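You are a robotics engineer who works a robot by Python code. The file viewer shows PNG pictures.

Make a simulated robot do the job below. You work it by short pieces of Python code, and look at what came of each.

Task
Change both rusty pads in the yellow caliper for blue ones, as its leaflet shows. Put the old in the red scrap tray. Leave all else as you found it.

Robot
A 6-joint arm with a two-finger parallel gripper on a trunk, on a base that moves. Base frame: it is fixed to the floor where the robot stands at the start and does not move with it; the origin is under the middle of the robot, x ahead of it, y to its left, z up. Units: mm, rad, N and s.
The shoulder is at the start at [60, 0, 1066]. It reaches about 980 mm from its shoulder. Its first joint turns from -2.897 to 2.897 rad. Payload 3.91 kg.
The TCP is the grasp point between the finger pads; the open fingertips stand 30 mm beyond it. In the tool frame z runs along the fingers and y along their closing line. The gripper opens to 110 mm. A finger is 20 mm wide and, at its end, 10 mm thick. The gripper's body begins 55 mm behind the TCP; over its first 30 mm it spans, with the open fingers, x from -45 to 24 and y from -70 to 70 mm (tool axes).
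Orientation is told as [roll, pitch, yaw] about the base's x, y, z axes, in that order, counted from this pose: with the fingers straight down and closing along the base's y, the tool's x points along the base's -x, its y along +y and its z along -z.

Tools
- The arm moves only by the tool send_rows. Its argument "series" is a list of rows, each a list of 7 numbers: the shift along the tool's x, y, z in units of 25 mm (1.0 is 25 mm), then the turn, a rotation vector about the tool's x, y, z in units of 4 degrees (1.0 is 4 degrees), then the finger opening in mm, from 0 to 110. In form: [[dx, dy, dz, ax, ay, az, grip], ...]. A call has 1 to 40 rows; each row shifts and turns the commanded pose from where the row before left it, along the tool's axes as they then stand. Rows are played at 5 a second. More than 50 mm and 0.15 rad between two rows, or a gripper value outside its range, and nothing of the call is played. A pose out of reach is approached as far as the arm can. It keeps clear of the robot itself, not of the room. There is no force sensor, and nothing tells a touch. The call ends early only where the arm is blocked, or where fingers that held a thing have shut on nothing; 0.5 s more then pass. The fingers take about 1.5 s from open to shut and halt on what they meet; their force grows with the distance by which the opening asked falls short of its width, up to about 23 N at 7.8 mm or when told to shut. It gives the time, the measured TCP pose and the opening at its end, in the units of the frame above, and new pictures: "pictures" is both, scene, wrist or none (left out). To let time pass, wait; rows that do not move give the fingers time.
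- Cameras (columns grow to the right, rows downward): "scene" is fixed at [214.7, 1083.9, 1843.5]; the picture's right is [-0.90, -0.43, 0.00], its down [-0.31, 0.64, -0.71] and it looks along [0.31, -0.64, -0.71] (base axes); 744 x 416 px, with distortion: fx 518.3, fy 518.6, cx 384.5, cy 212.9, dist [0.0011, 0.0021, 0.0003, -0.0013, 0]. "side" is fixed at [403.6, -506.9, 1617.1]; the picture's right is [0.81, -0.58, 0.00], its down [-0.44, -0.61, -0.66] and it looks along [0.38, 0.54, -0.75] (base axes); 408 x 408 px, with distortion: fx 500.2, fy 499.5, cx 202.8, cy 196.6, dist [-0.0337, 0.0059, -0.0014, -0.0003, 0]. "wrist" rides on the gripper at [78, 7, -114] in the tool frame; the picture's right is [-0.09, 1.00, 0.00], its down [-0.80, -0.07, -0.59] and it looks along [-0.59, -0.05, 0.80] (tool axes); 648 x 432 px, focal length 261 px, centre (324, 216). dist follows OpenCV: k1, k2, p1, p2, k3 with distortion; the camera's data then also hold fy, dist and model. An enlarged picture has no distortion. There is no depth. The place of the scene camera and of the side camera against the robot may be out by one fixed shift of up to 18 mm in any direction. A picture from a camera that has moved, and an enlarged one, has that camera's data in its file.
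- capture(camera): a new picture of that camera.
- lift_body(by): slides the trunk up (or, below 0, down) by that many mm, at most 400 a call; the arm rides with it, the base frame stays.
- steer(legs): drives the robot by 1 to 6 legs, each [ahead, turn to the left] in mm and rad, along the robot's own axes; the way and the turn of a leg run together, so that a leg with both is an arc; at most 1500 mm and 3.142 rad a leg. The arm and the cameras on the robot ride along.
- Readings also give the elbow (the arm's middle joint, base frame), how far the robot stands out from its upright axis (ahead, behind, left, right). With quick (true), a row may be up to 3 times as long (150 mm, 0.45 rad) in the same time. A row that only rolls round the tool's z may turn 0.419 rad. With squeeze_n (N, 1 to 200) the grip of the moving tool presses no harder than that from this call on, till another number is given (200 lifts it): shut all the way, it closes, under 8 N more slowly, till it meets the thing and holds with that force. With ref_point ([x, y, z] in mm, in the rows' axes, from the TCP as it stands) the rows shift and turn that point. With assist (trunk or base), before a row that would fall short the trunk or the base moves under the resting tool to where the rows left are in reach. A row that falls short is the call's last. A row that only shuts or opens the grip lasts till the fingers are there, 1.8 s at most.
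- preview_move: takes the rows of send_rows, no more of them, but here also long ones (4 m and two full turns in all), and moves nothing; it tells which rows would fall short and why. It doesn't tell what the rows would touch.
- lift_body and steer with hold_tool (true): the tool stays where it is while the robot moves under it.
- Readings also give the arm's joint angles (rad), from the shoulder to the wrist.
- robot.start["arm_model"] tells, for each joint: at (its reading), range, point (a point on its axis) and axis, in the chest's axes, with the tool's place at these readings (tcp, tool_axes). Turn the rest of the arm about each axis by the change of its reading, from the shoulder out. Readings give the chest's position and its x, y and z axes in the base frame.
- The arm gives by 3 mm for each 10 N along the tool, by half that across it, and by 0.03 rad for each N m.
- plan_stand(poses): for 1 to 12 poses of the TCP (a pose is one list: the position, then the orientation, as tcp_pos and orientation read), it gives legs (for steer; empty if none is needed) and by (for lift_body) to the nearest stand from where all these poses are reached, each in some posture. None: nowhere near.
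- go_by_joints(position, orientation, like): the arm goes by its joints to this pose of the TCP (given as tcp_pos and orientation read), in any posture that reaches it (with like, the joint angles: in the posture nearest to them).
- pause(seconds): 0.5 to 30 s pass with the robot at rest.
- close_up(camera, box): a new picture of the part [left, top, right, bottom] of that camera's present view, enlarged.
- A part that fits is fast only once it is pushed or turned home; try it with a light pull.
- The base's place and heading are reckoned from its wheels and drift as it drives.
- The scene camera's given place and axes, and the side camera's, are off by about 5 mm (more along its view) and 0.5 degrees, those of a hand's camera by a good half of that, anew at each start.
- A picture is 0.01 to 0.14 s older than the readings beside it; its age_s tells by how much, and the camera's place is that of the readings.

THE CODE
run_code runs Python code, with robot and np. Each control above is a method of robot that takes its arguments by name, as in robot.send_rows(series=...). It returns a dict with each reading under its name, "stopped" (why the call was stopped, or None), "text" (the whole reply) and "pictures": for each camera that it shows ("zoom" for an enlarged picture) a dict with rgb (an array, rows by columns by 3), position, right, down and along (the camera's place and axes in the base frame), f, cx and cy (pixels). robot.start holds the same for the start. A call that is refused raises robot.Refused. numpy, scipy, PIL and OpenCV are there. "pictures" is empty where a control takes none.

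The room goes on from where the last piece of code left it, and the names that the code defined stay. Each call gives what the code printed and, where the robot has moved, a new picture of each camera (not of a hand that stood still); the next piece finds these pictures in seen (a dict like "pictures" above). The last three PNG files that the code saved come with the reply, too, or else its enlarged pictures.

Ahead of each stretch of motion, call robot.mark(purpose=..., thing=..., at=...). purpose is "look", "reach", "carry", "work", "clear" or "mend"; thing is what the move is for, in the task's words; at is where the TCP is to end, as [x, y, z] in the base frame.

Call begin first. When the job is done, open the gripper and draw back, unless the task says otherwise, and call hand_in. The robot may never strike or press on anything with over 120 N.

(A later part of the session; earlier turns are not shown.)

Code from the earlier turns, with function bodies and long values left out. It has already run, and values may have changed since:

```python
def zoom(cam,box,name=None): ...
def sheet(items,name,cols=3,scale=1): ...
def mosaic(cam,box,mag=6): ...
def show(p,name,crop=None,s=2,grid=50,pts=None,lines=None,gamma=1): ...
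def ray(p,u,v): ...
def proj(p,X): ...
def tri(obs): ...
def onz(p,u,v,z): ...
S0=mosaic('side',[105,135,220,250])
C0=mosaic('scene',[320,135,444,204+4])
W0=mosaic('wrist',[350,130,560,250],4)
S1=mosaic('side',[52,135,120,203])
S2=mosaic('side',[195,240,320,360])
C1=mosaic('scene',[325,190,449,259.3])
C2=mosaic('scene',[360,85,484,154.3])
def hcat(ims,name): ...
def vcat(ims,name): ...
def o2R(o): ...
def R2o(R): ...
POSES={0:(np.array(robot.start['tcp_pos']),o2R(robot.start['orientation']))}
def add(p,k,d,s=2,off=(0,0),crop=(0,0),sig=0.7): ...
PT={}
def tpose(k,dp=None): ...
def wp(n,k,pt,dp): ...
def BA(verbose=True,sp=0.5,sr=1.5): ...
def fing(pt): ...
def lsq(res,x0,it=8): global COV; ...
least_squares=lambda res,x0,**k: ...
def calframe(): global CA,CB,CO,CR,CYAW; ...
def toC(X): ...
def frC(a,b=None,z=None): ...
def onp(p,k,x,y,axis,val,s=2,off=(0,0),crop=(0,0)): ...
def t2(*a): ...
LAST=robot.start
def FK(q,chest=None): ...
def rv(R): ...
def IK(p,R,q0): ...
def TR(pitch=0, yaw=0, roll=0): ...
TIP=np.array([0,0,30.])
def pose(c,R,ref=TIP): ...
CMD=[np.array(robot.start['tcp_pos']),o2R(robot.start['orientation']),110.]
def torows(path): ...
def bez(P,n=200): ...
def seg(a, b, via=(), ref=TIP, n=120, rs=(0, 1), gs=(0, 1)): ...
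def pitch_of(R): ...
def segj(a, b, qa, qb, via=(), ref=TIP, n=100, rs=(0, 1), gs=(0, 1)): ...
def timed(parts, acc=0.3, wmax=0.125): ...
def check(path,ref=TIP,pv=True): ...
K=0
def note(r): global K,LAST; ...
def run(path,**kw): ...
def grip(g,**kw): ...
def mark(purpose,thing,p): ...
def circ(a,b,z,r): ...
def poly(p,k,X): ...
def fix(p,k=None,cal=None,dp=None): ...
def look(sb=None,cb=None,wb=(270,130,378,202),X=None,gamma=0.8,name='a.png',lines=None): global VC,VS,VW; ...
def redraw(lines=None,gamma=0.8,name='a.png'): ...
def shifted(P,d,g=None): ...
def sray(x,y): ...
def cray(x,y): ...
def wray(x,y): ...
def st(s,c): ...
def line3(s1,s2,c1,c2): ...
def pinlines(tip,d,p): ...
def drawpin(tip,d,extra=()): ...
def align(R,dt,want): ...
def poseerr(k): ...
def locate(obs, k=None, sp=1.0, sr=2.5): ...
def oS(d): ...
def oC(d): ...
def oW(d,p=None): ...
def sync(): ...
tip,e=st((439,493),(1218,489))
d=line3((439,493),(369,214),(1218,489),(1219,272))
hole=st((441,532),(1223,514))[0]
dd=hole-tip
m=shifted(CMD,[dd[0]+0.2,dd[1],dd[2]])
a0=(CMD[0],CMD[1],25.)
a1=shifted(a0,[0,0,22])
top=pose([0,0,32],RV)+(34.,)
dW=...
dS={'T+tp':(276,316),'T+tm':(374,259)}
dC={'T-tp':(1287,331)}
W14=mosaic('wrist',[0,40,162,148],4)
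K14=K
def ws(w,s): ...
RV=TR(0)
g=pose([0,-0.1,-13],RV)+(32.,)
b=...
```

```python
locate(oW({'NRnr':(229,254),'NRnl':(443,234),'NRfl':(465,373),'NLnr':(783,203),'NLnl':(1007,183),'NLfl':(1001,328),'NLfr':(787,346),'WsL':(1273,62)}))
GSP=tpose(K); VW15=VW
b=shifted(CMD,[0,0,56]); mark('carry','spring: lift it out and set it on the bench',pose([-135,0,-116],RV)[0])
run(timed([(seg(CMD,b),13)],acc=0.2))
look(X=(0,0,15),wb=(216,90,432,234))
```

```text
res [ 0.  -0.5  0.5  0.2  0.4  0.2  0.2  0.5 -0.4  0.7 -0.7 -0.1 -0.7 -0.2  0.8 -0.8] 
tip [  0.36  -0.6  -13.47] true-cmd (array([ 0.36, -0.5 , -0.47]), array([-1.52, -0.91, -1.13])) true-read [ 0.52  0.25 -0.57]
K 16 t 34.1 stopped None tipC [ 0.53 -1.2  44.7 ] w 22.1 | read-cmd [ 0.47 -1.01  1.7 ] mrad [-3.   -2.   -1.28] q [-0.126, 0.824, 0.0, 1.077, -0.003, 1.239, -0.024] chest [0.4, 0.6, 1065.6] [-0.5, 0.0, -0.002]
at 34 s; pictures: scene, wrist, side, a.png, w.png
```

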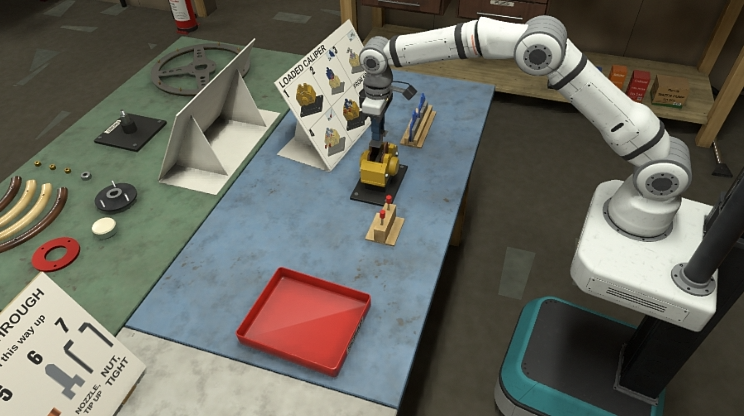

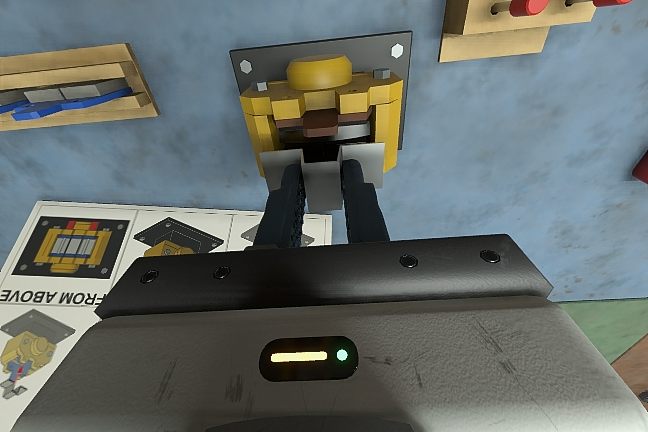

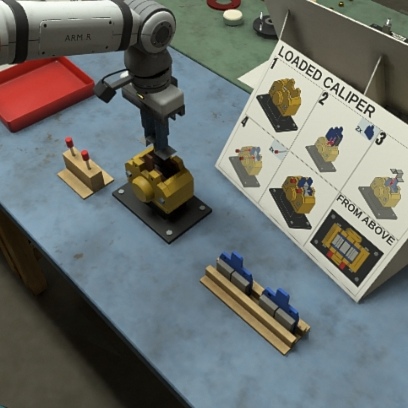

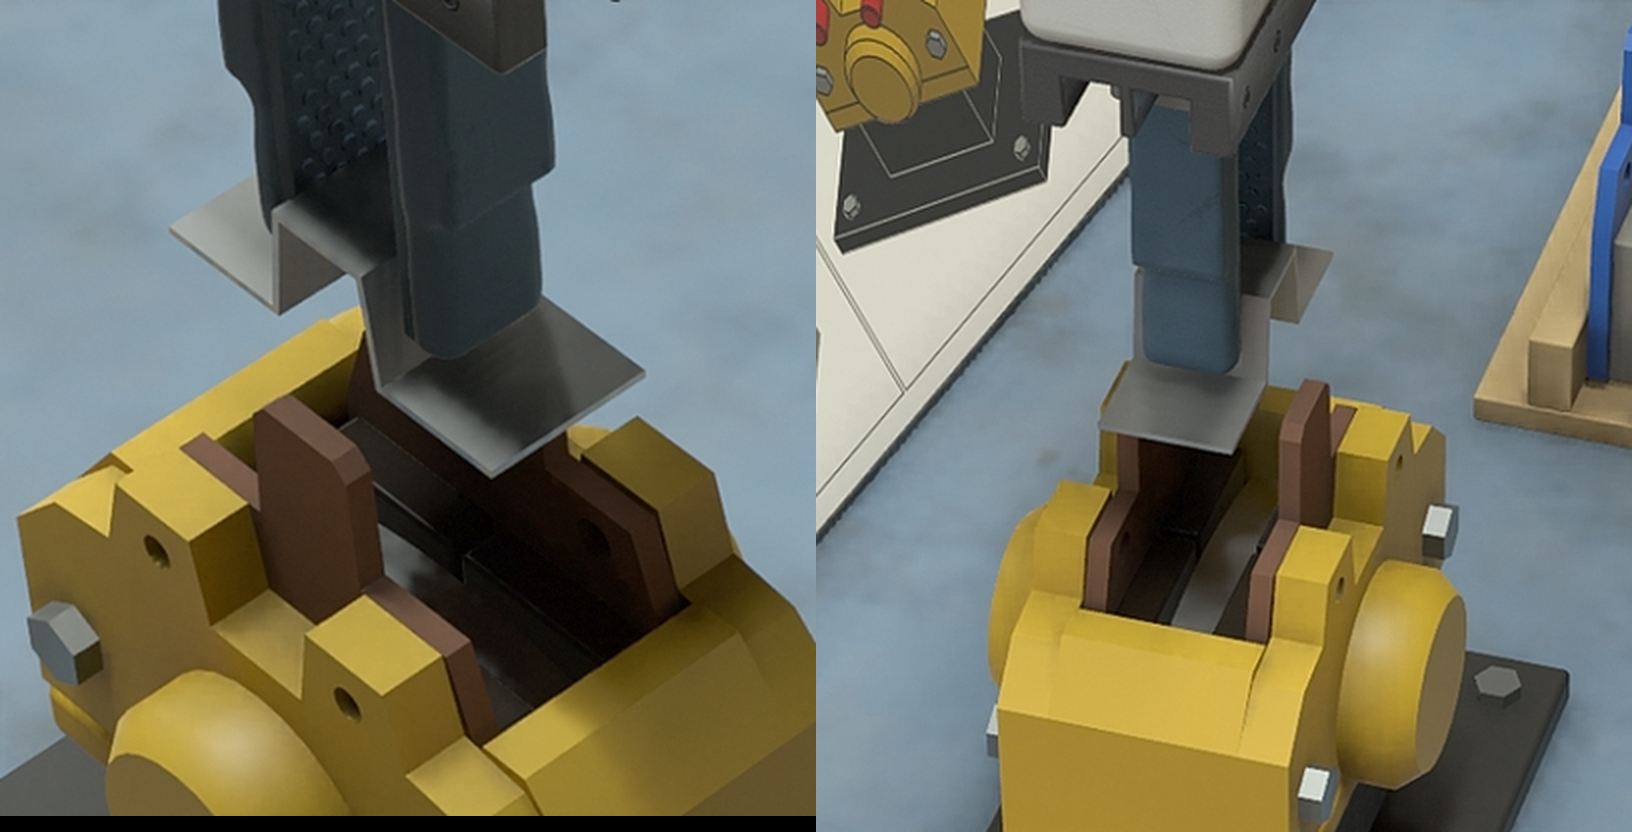

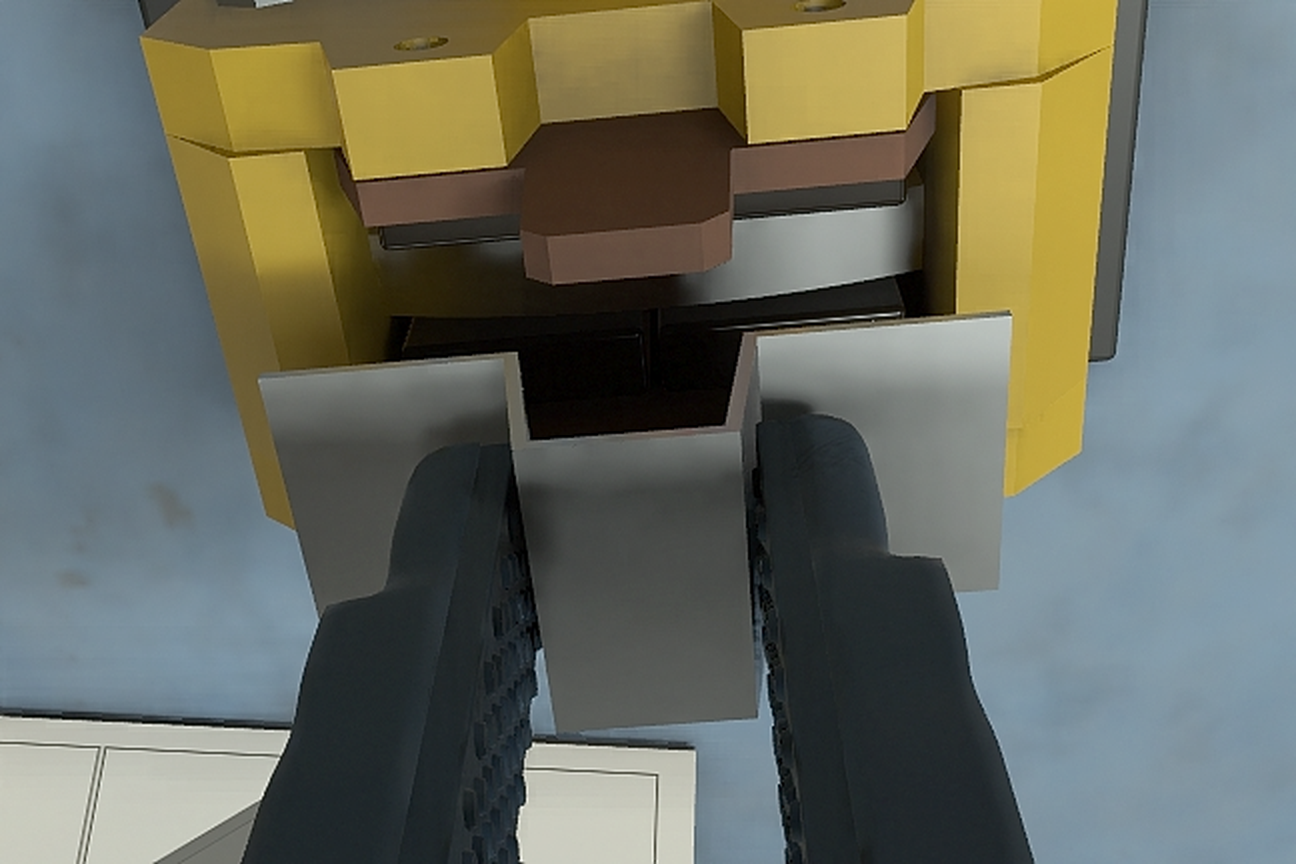

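```python
locate(oW({'NRnr':(332,69),'NRnl':(492,54),'NRfl':(507,166),'NRfr':(354,179),'NLnr':(743,29),'NLnl':(907,13),'NLfl':(906,129),'NLfr':(748,143),'WsR':(140,37)}))
t,R=tpose(K)
for w,s,c in[((259,378),(493,471),(1333,250)),((1010,317),(169,232),(1231,451)),(None,(646,371),None),((999,589),None,(1099,430)),((514,446),(360,275),None),((741,429),(274,208),None)]:
    X,e=tri(([wray(*w)] if w else [])+([sray(*s)] if s else [])+([cray(*c)] if c else [])); print(toC(X),(X-t)@R,np.round(e,2))
print('thick',onp(VS,K,493,477,0,-15),onp(VS,K,493,471,0,-15))
print('bench',t2((S0,768,1315),(C0,1053,392)),t2((S1,386,779),(C1,1373-816+400,360),(W0,996,187)),t2((S2,59,498),(C2,735,766)))
for nm,x,y in[('lining near',905,203),('disc',735,303),('disc',920,270),('lining far',900,317)]: print(nm,onp(VW,K,x,y,2,-22.5),onp(VW,K,x,y,2,-30),onp(VW,K,x,y,2,-40))
print('lining far corner',ws((902,317),(338,430)))
```

```text
res [ 0.8  0.   0.4 -0.1  0.1 -0.5 -0.1  0.   0.1  0.4  0.   0.7  0.1 -0.6 -0.8 -0.2 -0.4  0.3] 
tip [ 1.38  0.18 44.  ] true-cmd (array([1.38, 0.28, 1.  ]), array([-3.  , -2.52, -1.71])) true-read [ 0.83  1.37 -0.7 ]
[-14.41 -37.5   37.86] [ 15.73 -37.68  36.21] [0.33 0.22 0.17]
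[-14.37  37.53  37.02] [15.83 37.34 36.83] [0.25 0.36 0.13]
[-403.59 -528.79  652.97] [ 402.53 -531.48 -578.4 ] [0.]
[16.6  37.96 36.57] [-15.14  37.83  37.35] [0.52 0.52]
[-14.67  -9.81  58.95] [ 16.   -10.06  15.04] [0.27 0.27]
[-14.49  10.26  59.04] [15.84 10.01 14.89] [0.38 0.38]
thick [-15.   -38.48  37.76] [-15.   -38.59  39.09]
bench (array([ -59.5 ,  -89.48, -125.48]), array([0.1, 0.1])) (array([-109.99,  120.24, -126.63]), array([0.2, 0.3, 0.2])) (array([ -74.66, -190.29, -127.03]), array([0.4, 0.4]))
lining near [ -6.71  34.76 -22.5 ] [ -4.27  35.7  -30.  ] [ -1.01  36.96 -40.  ]
disc [  4.82  11.73 -22.5 ] [  7.68  11.84 -30.  ] [ 11.49  12.   -40.  ]
disc [  2.44  36.84 -22.5 ] [  5.21  37.86 -30.  ] [  8.91  39.22 -40.  ]
lining far [  8.78  34.19 -22.5 ] [ 11.78  35.12 -30.  ] [ 15.78  36.35 -40.  ]
lining far corner (array([  9.47,  33.91, -20.63]), 1.37)
at 34 s; pictures: none, as the robot has not moved
```

```python
sync(); m=pose([-130,0,-104],RV)+(0.,); b=pose([-130,0,-117.7],RV)+(0.,)
run(timed([(seg(CMD,m,via=[(-70,0,60),(-130,0,30)]),30),(seg(m,b),6)]))
look(X=(-130,0,-110),wb=(216,90,432,234))
WW=mosaic('wrist',[108,20,540,308],1.5); show(WW,'c.png',grid=0)
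```

```text
K 17 t 36.9 stopped None tipC [-131.12    0.73 -117.5 ] w 22.1 | read-cmd [-1.18  0.82  0.2 ] mrad [-3.   -2.   -1.28] q [-0.119, 0.738, 0.0, 1.759, -0.007, 0.644, -0.028] chest [0.6, 0.7, 1065.6] [-0.5, 0.0, -0.002]
at 37 s; pictures: scene, wrist, side, a.png, w.png, c.png
```

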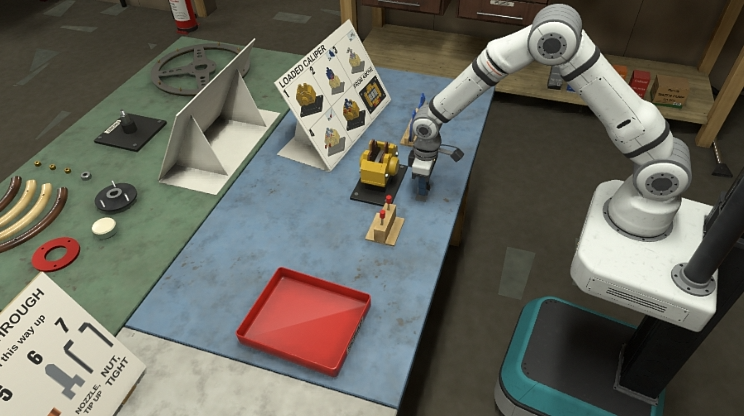

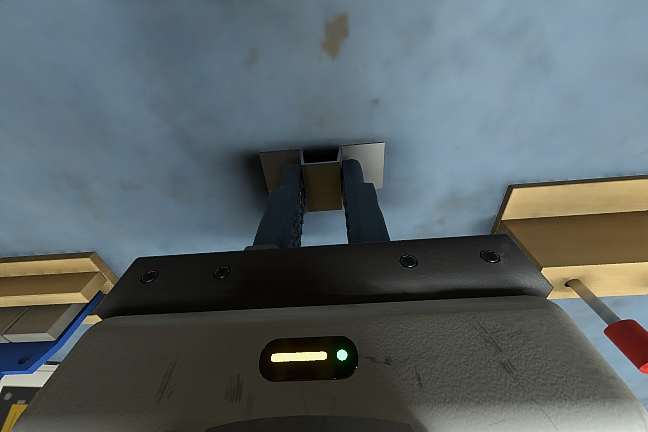

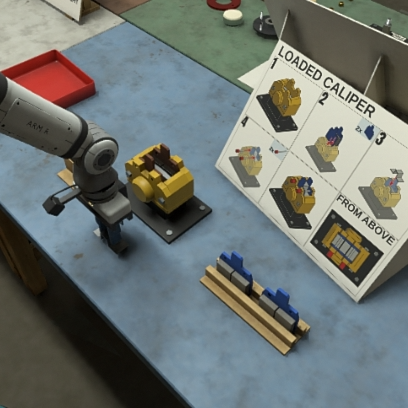

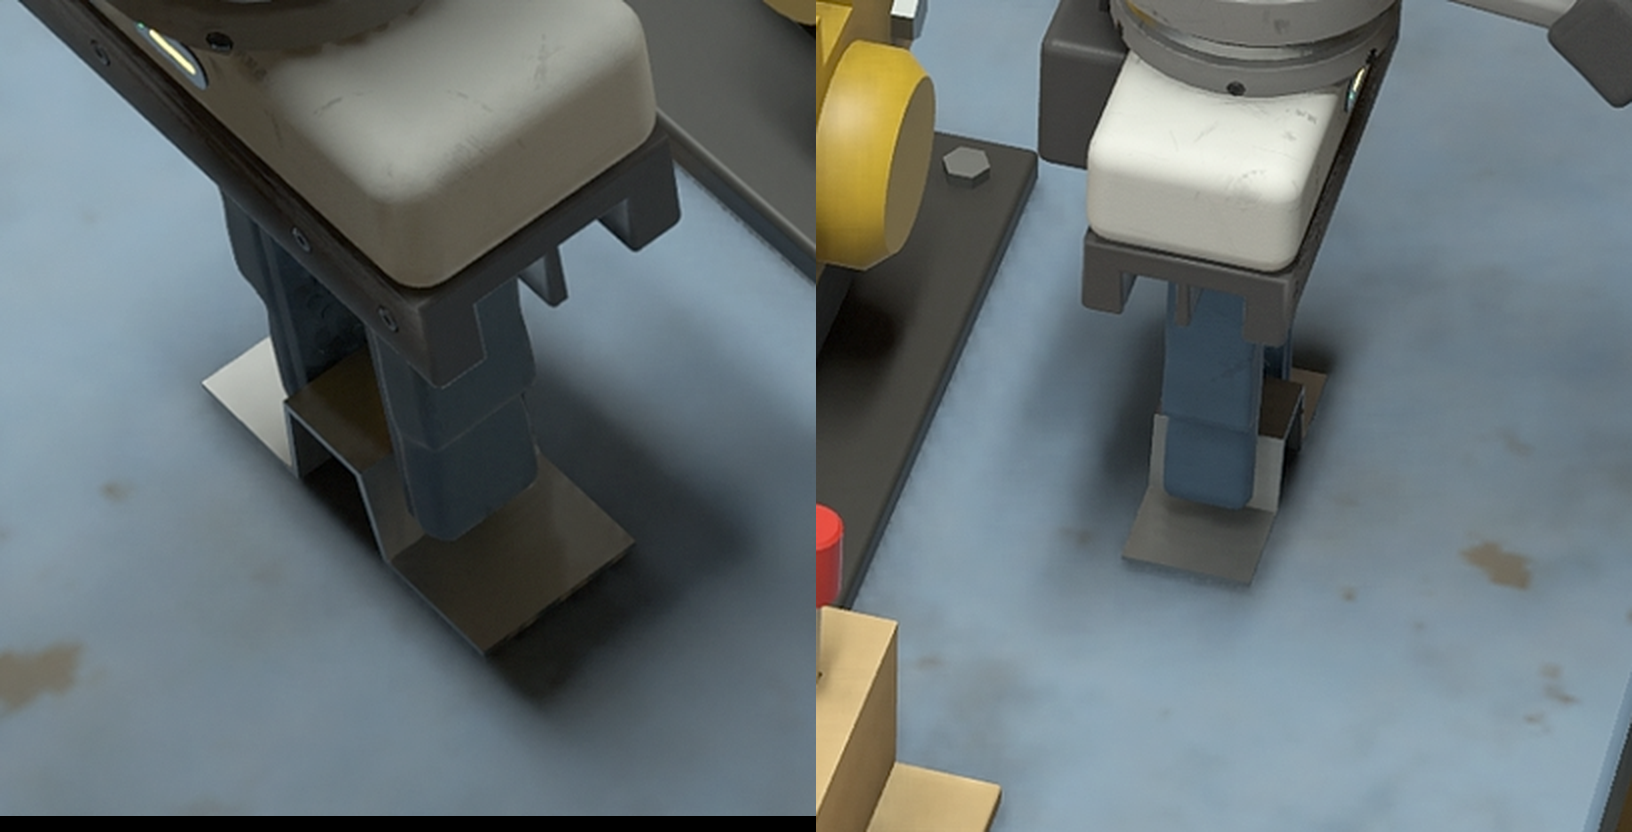

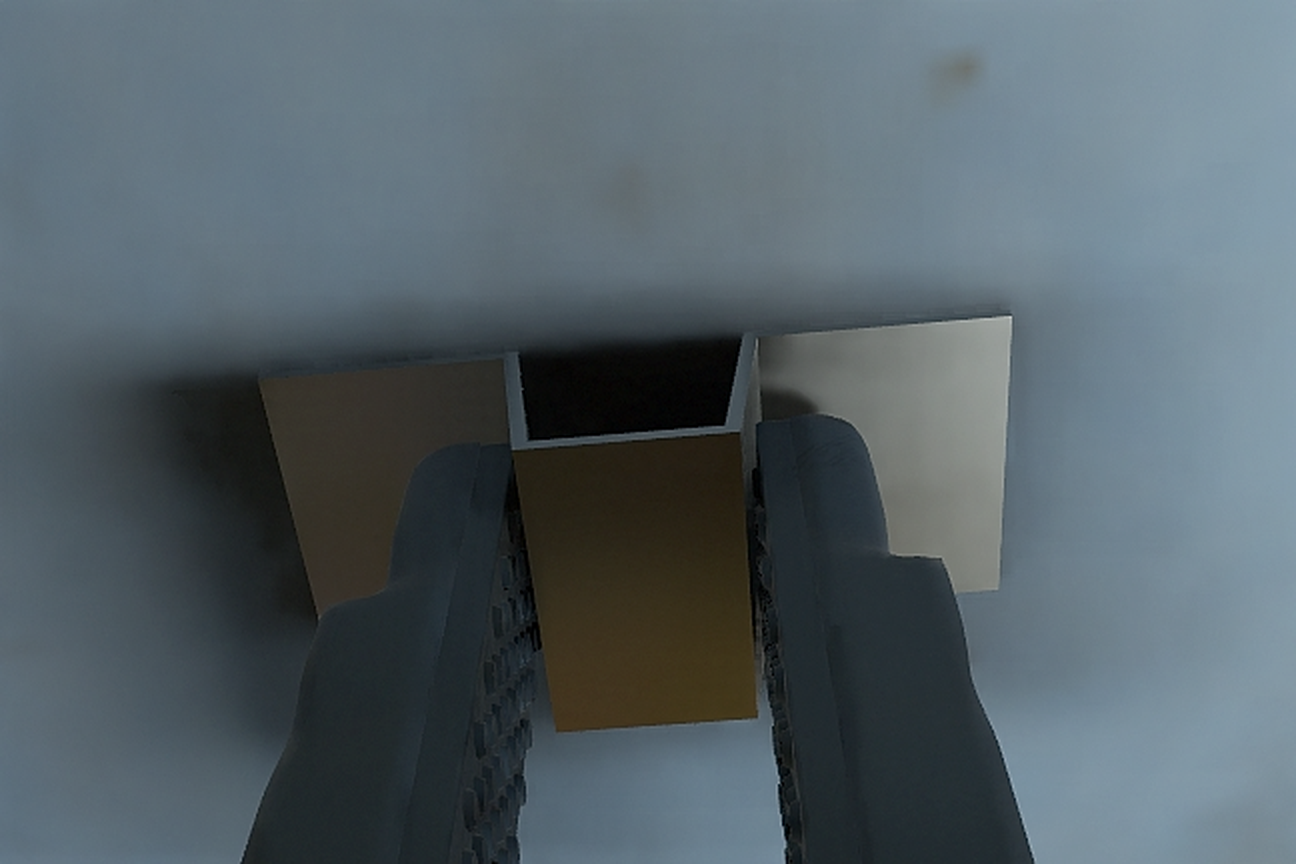

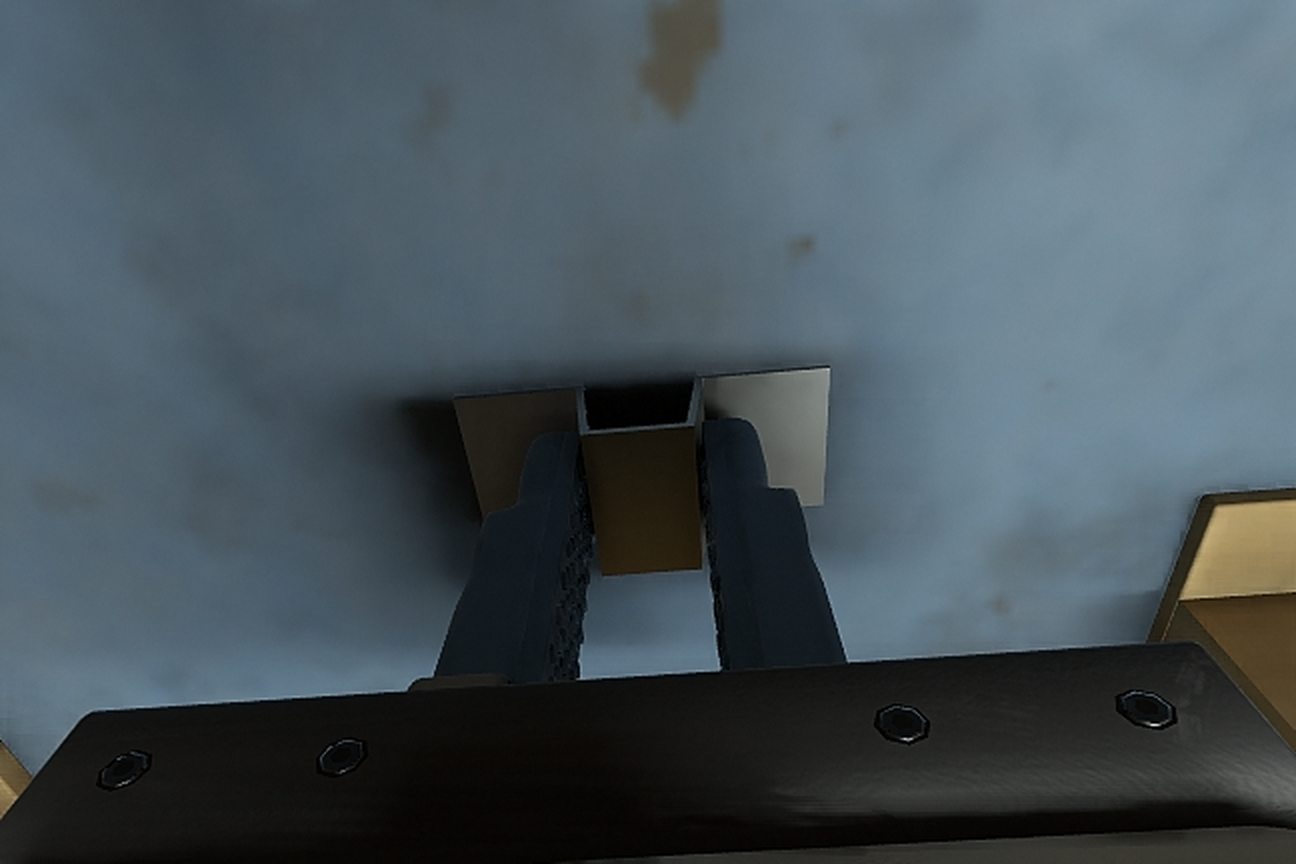

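```python
print(st((202,382),(1250,583)),st((485,652),(1329,372)))
a0=(CMD[0],CMD[1],36.); a1=shifted(a0,[0,0,22]); top=pose([-19.2,0,32],RV)+(36.,); g=pose([-19.2,0,6],RV)+(36.,)
mark('clear','spring on the bench',a1[0]); grip(36)
mark('reach','near rusty pad',g[0])
path=timed([(seg(a0,a1),16),(seg(a1,top,via=[(-130,0,30),(-19,0,85)]),32),(seg(top,g),11)])
print([toC(p+R@TIP).round(0).tolist() for p,R,_ in path])
run(path)
look(X=(-19,0,10),wb=(216,90,432,234))
TS=mosaic('side',[0,35,102,137],4); TC=mosaic('scene',[200,255,448,393.6],3)
hcat([show(TS,None,grid=0),show(TC,None,crop=(80,0,550,416),grid=0)],'c.png')
```

```text
(array([-146.76,   37.92, -124.21]), 0.24) (array([-146.86,  -37.8 , -123.75]), 0.35)
K 18 t 37.7 stopped None tipC [-132.27    0.79 -119.5 ] w 36.2 | read-cmd [-2.21  0.67 -1.8 ] mrad [ 4.    2.   -1.29] q [-0.115, 0.738, 0.0, 1.759, 0.009, 0.646, -0.044] chest [0.4, 0.6, 1065.6] [-0.5, 0.0, -0.002]
[[-130.0, -0.0, -112.0], [-130.0, -0.0, -97.0], [-129.0, 0.0, -77.0], [-124.0, -0.0, -48.0], [-114.0, -0.0, -19.0], [-99.0, -0.0, 8.0], [-79.0, 0.0, 32.0], [-53.0, 0.0, 49.0], [-26.0, 0.0, 49.0], [-19.0, 0.0, 33.0], [-19.0, -0.0, 22.0], [-19.0, 0.0, 12.0], [-19.0, 0.0, 6.0]]
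K 19 t 40.7 stopped None tipC [-21.31  -0.77   5.7 ] w 36.2 | read-cmd [-2.05 -0.89 -0.3 ] mrad [ 4.    2.   -1.29] q [-0.12, 0.798, 0.0, 1.234, 0.005, 1.112, -0.033] chest [0.5, 0.6, 1065.6] [-0.5, 0.0, -0.002]
at 41 s; pictures: scene, wrist, side, a.png, w.png, c.png
```

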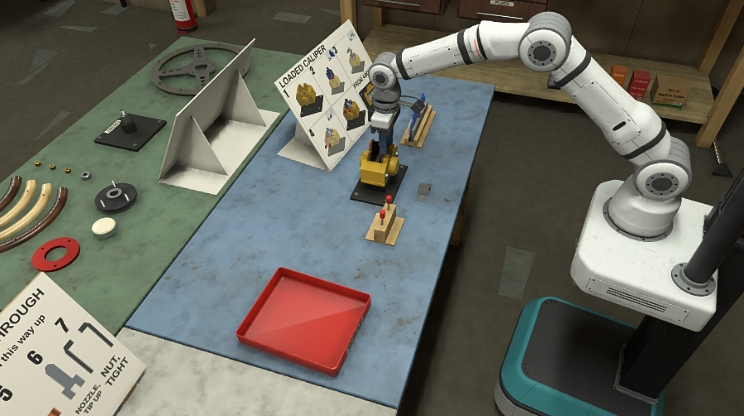

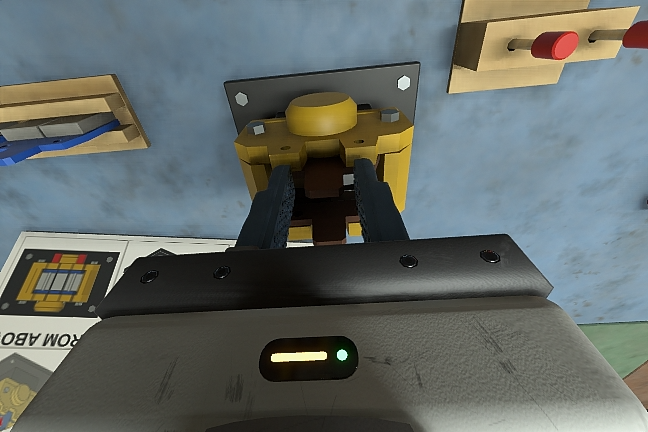

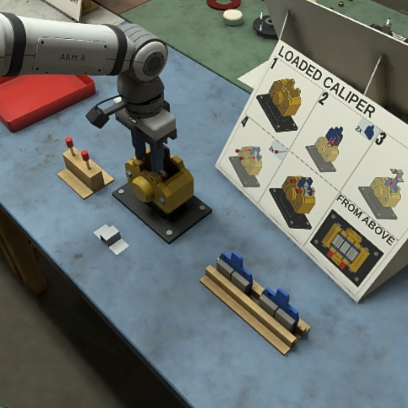

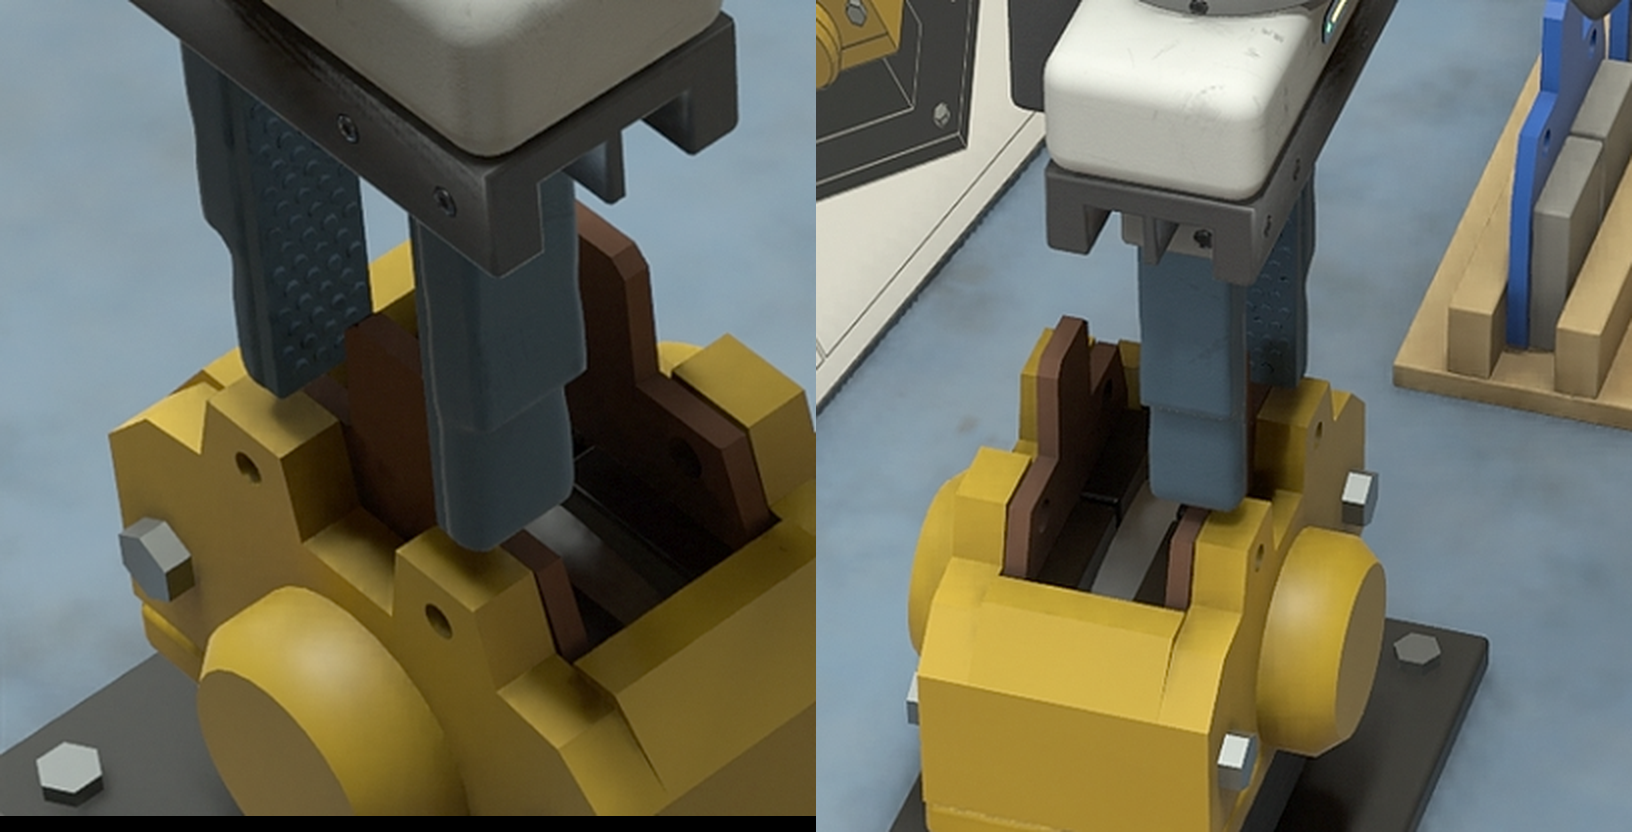

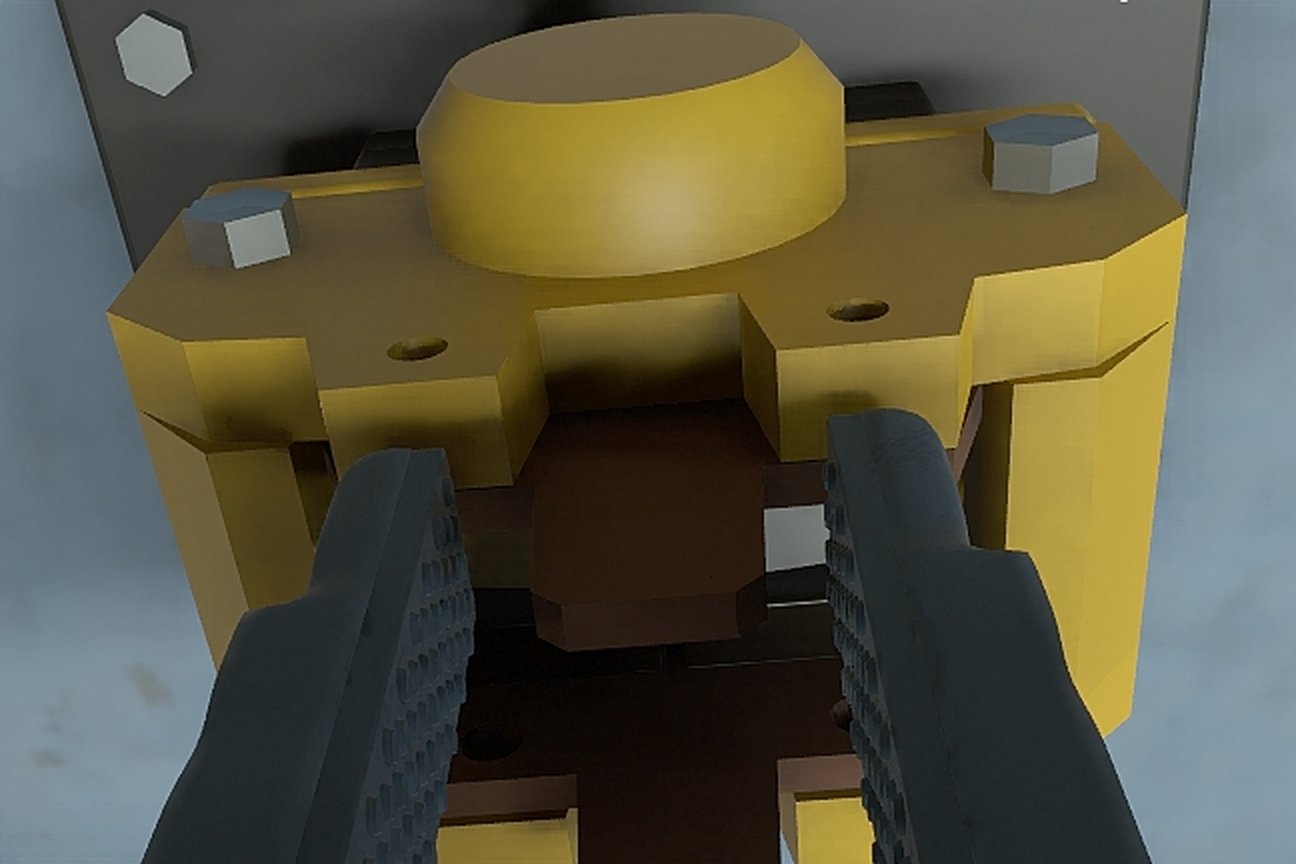

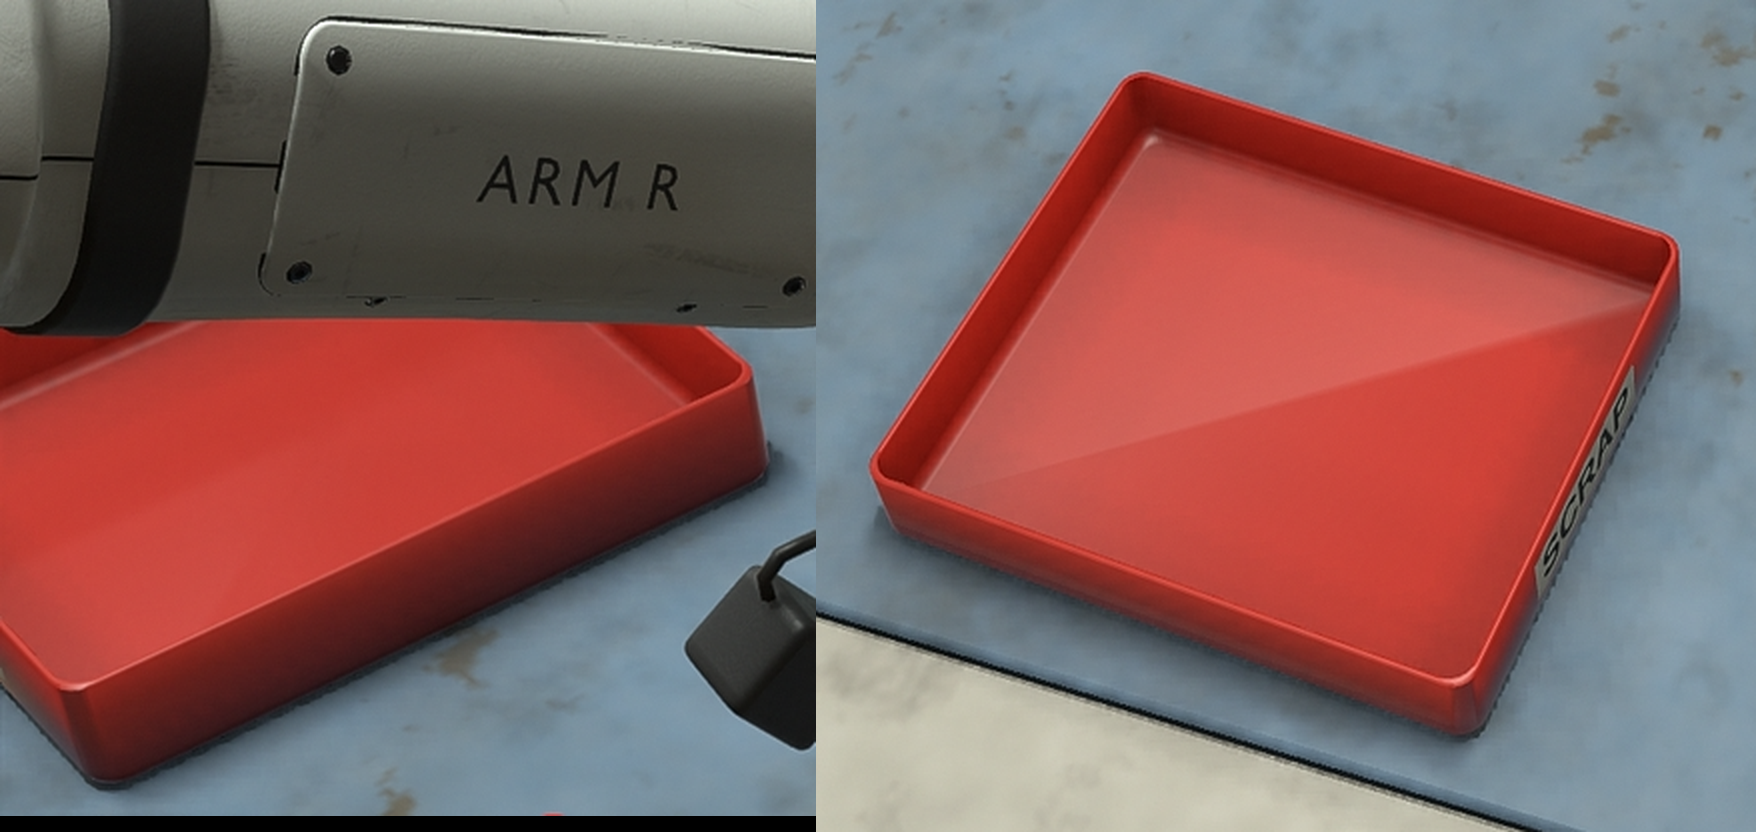

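```python
def tt(s,c):
    X,e=tri([(fix(TS),s[0]/2,s[1]/2),(fix(TC),(c[0]-816)/2+80,c[1]/2)]); return toC(X),round(e[0],1)
print(tt((72,692),(1674,238)),tt((750,373),(1133,74)))
zr=tt((72,692),(1674,238))[0][2]
for x,y in[(870,470),(1470,683)]: print(onp(TC,0,x,y,2,zr,off=(816,0),crop=(80,0)))
print('floor corner',onp(TC,0,1152,142,2,-123,off=(816,0),crop=(80,0)))
locate(oW({'NRnr':(319,391),'NRnl':(497,375),'NRfl':(513,484),'NLnr':(777,350),'NLnl':(960,334),'NLfr':(781,461),'WsL':(1187,213),'WsR':(107,313),'bNR':(154,55)})+oS({'T+tp':(283,398)})); sync()
g=pose([-19.2,0,6],RV)+(33.,); g0=shifted(g,[0,0,0],0); b=shifted(g0,[0,0,78])
run([g,g0])
if 21<LAST['width']<25.5:
    mark('carry','near rusty pad to the red scrap tray',pose([35,455,-115],TR(40))[0])
    run(timed([(seg(CMD,b),13)],acc=0.15))
look(X=(-19,0,50),wb=(216,60,432,204))
```

```text
(array([-109.12,  406.93,  -87.6 ]), 0.8) (array([124.13, 395.58, -87.62]), 0.0)
[136.02 588.37 -87.6 ]
[-100.56  601.37  -87.6 ]
floor corner [ 119.04  401.2  -123.  ]
res [ 0.7 -0.7  0.4 -0.2  0.3  0.  -0.2 -0.  -0.6  0.1 -1.1  0.2  0.2 -0.4 -0.3  0.3  0.6 -0.2 -0.7  1.9] 
tip [-20.11  -0.47   5.94] true-cmd (array([-0.91, -0.47, -0.06]), array([ 6.32,  2.12, -1.88])) true-read [1.2  0.23 0.24]
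K 20 t 41.4 stopped None tipC [-19.77  -0.4    6.5 ] w 22.9 | read-cmd [-0.54 -0.31  0.5 ] mrad [-3.    0.99  7.72] q [-0.126, 0.799, 0.0, 1.23, -0.003, 1.11, -0.035] chest [0.4, 0.6, 1065.6] [-0.5, 0.0, -0.002]
K 21 t 43.7 stopped None tipC [-17.68  -0.62  85.  ] w 23.1 | read-cmd [ 1.55 -0.53  1.  ] mrad [-3.    0.99  7.72] q [-0.126, 0.735, 0.0, 1.126, -0.003, 1.279, -0.035] chest [0.7, 0.6, 1065.6] [-0.5, 0.0, -0.002]
at 44 s; pictures: scene, wrist, side, a.png, w.png
```

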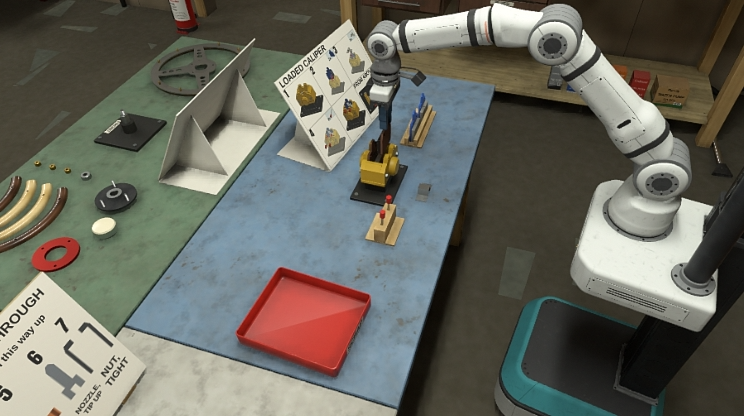

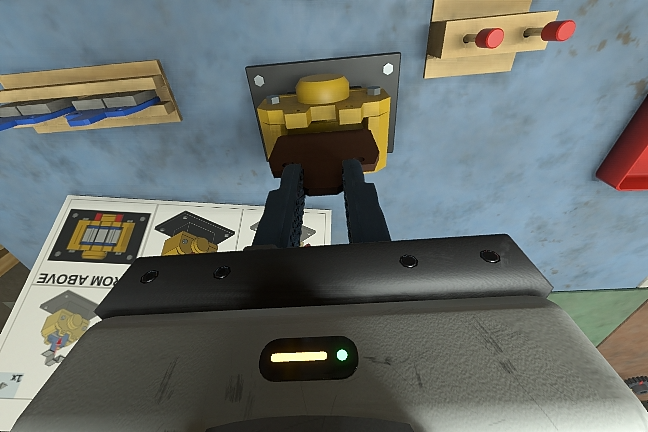

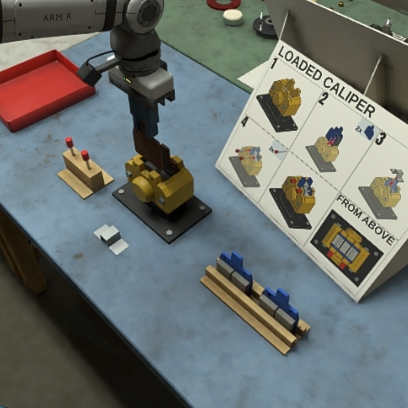

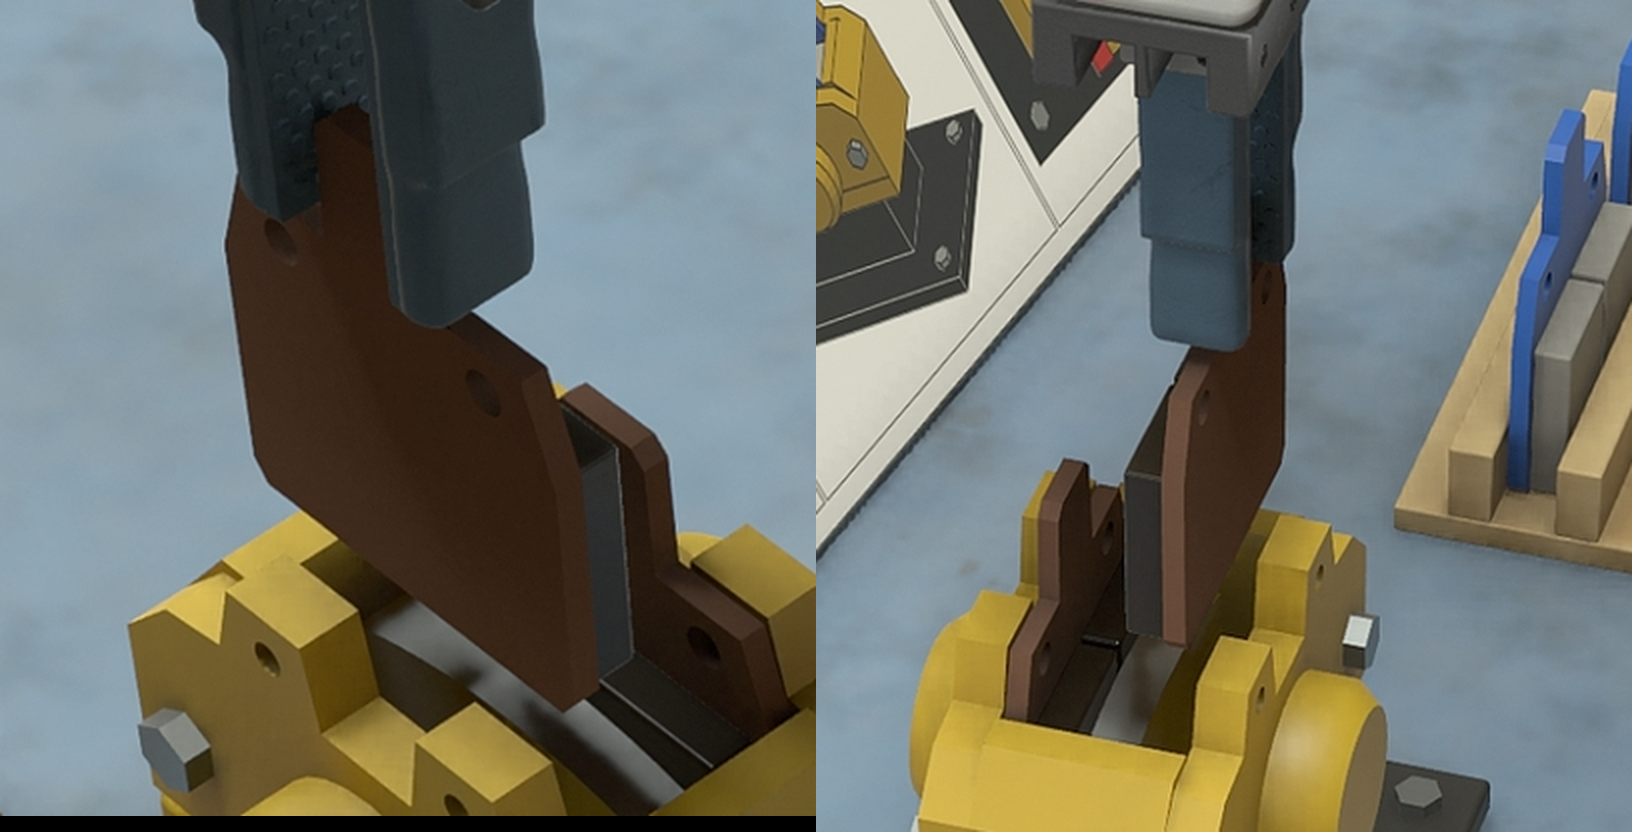

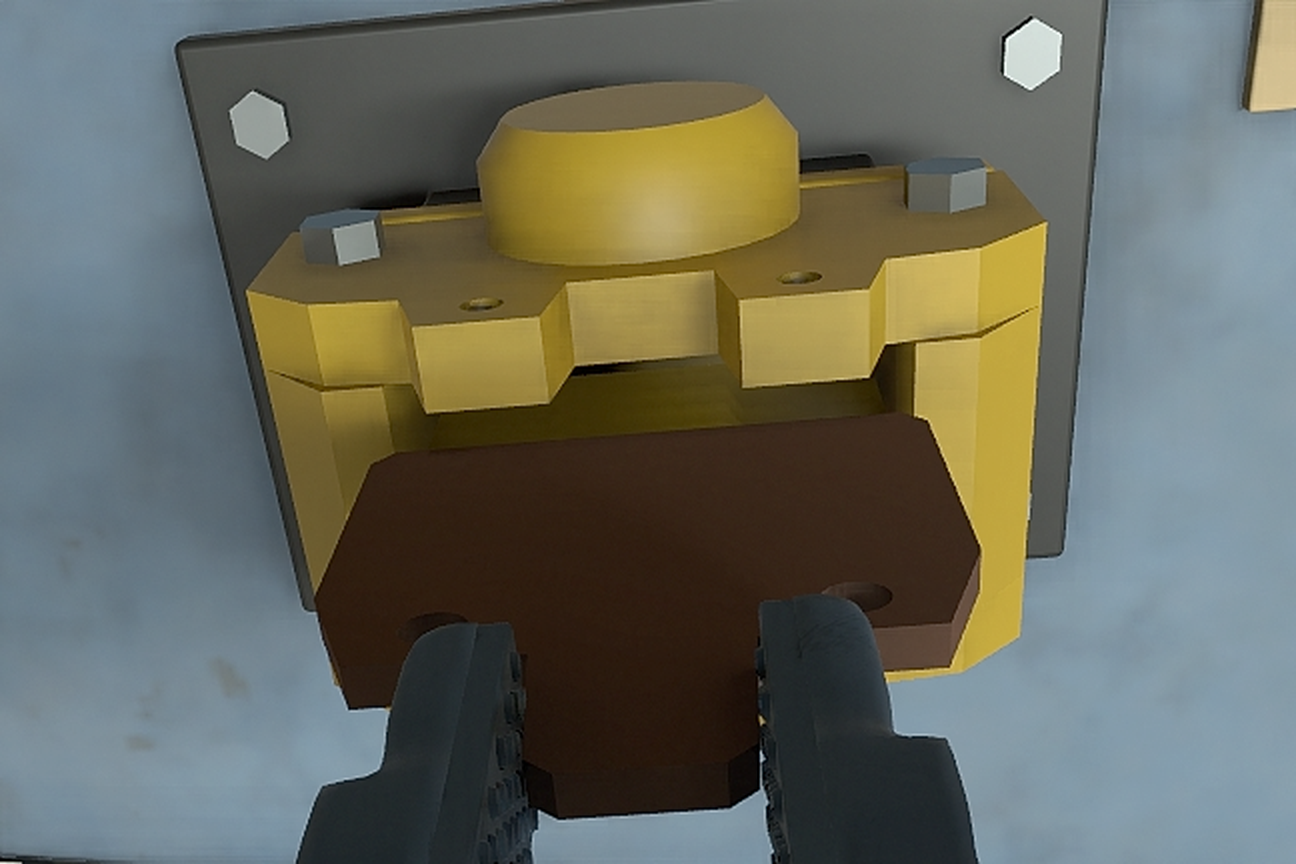

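```python
locate(oW({'NRnr':(411,327),'NRnl':(541,316),'NRfl':(550,403),'NRfr':(426,414),'NLnr':(739,299),'NLnl':(870,288),'NLfl':(869,377),'NLfr':(742,388),'WsL':(1047,222),'WsR':(246,291),'bNR':(259,124),'bNL':(1032,54)})); sync()
print('bottom',ws((397,453),(562,712)),ws((899,412),(269,484)),'holes',ws((859,597),(282,241)),'lining',st((615,445),(1175,380)))
SI=mosaic('side',[128,145,196,213]); 
PIV=np.array([0,0,23.]); RT=TR(40,0)
b=pose([58,462,-50],RT,PIV)+(0.,)
path=timed([(seg(CMD,b,via=[(-22,20,115),(-10,250,110),(58,462,60)],ref=PIV,rs=(0.25,0.95)),40)]); check(path,PIV)
```

```text
res [ 1.  -0.2 -0.6  0.1 -0.4  0.  -0.1 -0.8  0.4  0.3 -0.4  0.6  0.1  0.  -0.1 -0.5  0.4 -0.4 -0.5  0.4  0.3  0.3  0.2  0.1] 
tip [-18.54   0.1   84.83] true-cmd (array([0.66, 0.1 , 0.83]), array([-1.49,  0.69,  7.88])) true-read [-0.87  0.67 -0.17]
bottom (array([-21.52, -34.65,  12.7 ]), 0.25) (array([-21.82,  34.72,  12.99]), 0.24) holes (array([-21.66,  23.38,  70.49]), 0.12) lining (array([  0.93, -21.32,  42.14]), 2.06)
[-19.   5.  95.] 0 0 [-0.13  0.73  0.    1.12 -0.    1.29 -0.03] 0.0
[-19.  22. 100.] 0 0 [-0.16  0.73  0.    1.11 -0.    1.3  -0.  ] 0.0
[-17.  51. 103.] 0 0 [-0.2   0.74  0.    1.1  -0.    1.31  0.04] 0.0
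[-14.  89. 103.] 0 0 [-0.26  0.75  0.    1.07 -0.    1.31  0.1 ] 0.0
[-10. 128. 102.] 4 0 [-0.32  0.73  0.    1.11 -0.01  1.23  0.16] 0.0
[ -4. 167.  99.] 8 0 [-0.38  0.73  0.    1.12 -0.03  1.16  0.23] 0.0
[  2. 206.  94.] 11 0 [-0.44  0.75  0.    1.12 -0.06  1.09  0.3 ] 0.0
[  8. 245.  87.] 14 0 [-0.5   0.77  0.    1.1  -0.1   1.04  0.38] 0.0
[ 15. 283.  79.] 18 0 [-0.55  0.8   0.    1.07 -0.14  0.99  0.45] 0.0
[ 23. 321.  69.] 21 0 [-0.6   0.85  0.    1.02 -0.19  0.95  0.53] 0.0
[ 31. 357.  56.] 25 0 [-0.65  0.9   0.    0.97 -0.26  0.91  0.62] 0.0
[ 39. 392.  40.] 28 0 [-0.7   0.97  0.    0.91 -0.33  0.86  0.71] 0.0
[ 47. 424.  19.] 32 0 [-0.74  1.04  0.    0.84 -0.42  0.82  0.81] 0.0
[ 54. 448.  -6.] 37 0 [-0.77  1.1   0.    0.81 -0.53  0.76  0.92] 0.0
[ 57. 458. -27.] 40 0 [-0.79  1.14  0.    0.82 -0.63  0.7   1.03] 0.0
[ 58. 462. -44.] 40 0 [-0.79  1.17  0.    0.8  -0.65  0.69  1.05] 0.0
[ 58. 462. -50.] 40 0 [-0.79  1.18  0.    0.8  -0.66  0.68  1.06] 0.0
every row is in reach
at 44 s; pictures: scene, wrist, side, 147_zoom.png
```

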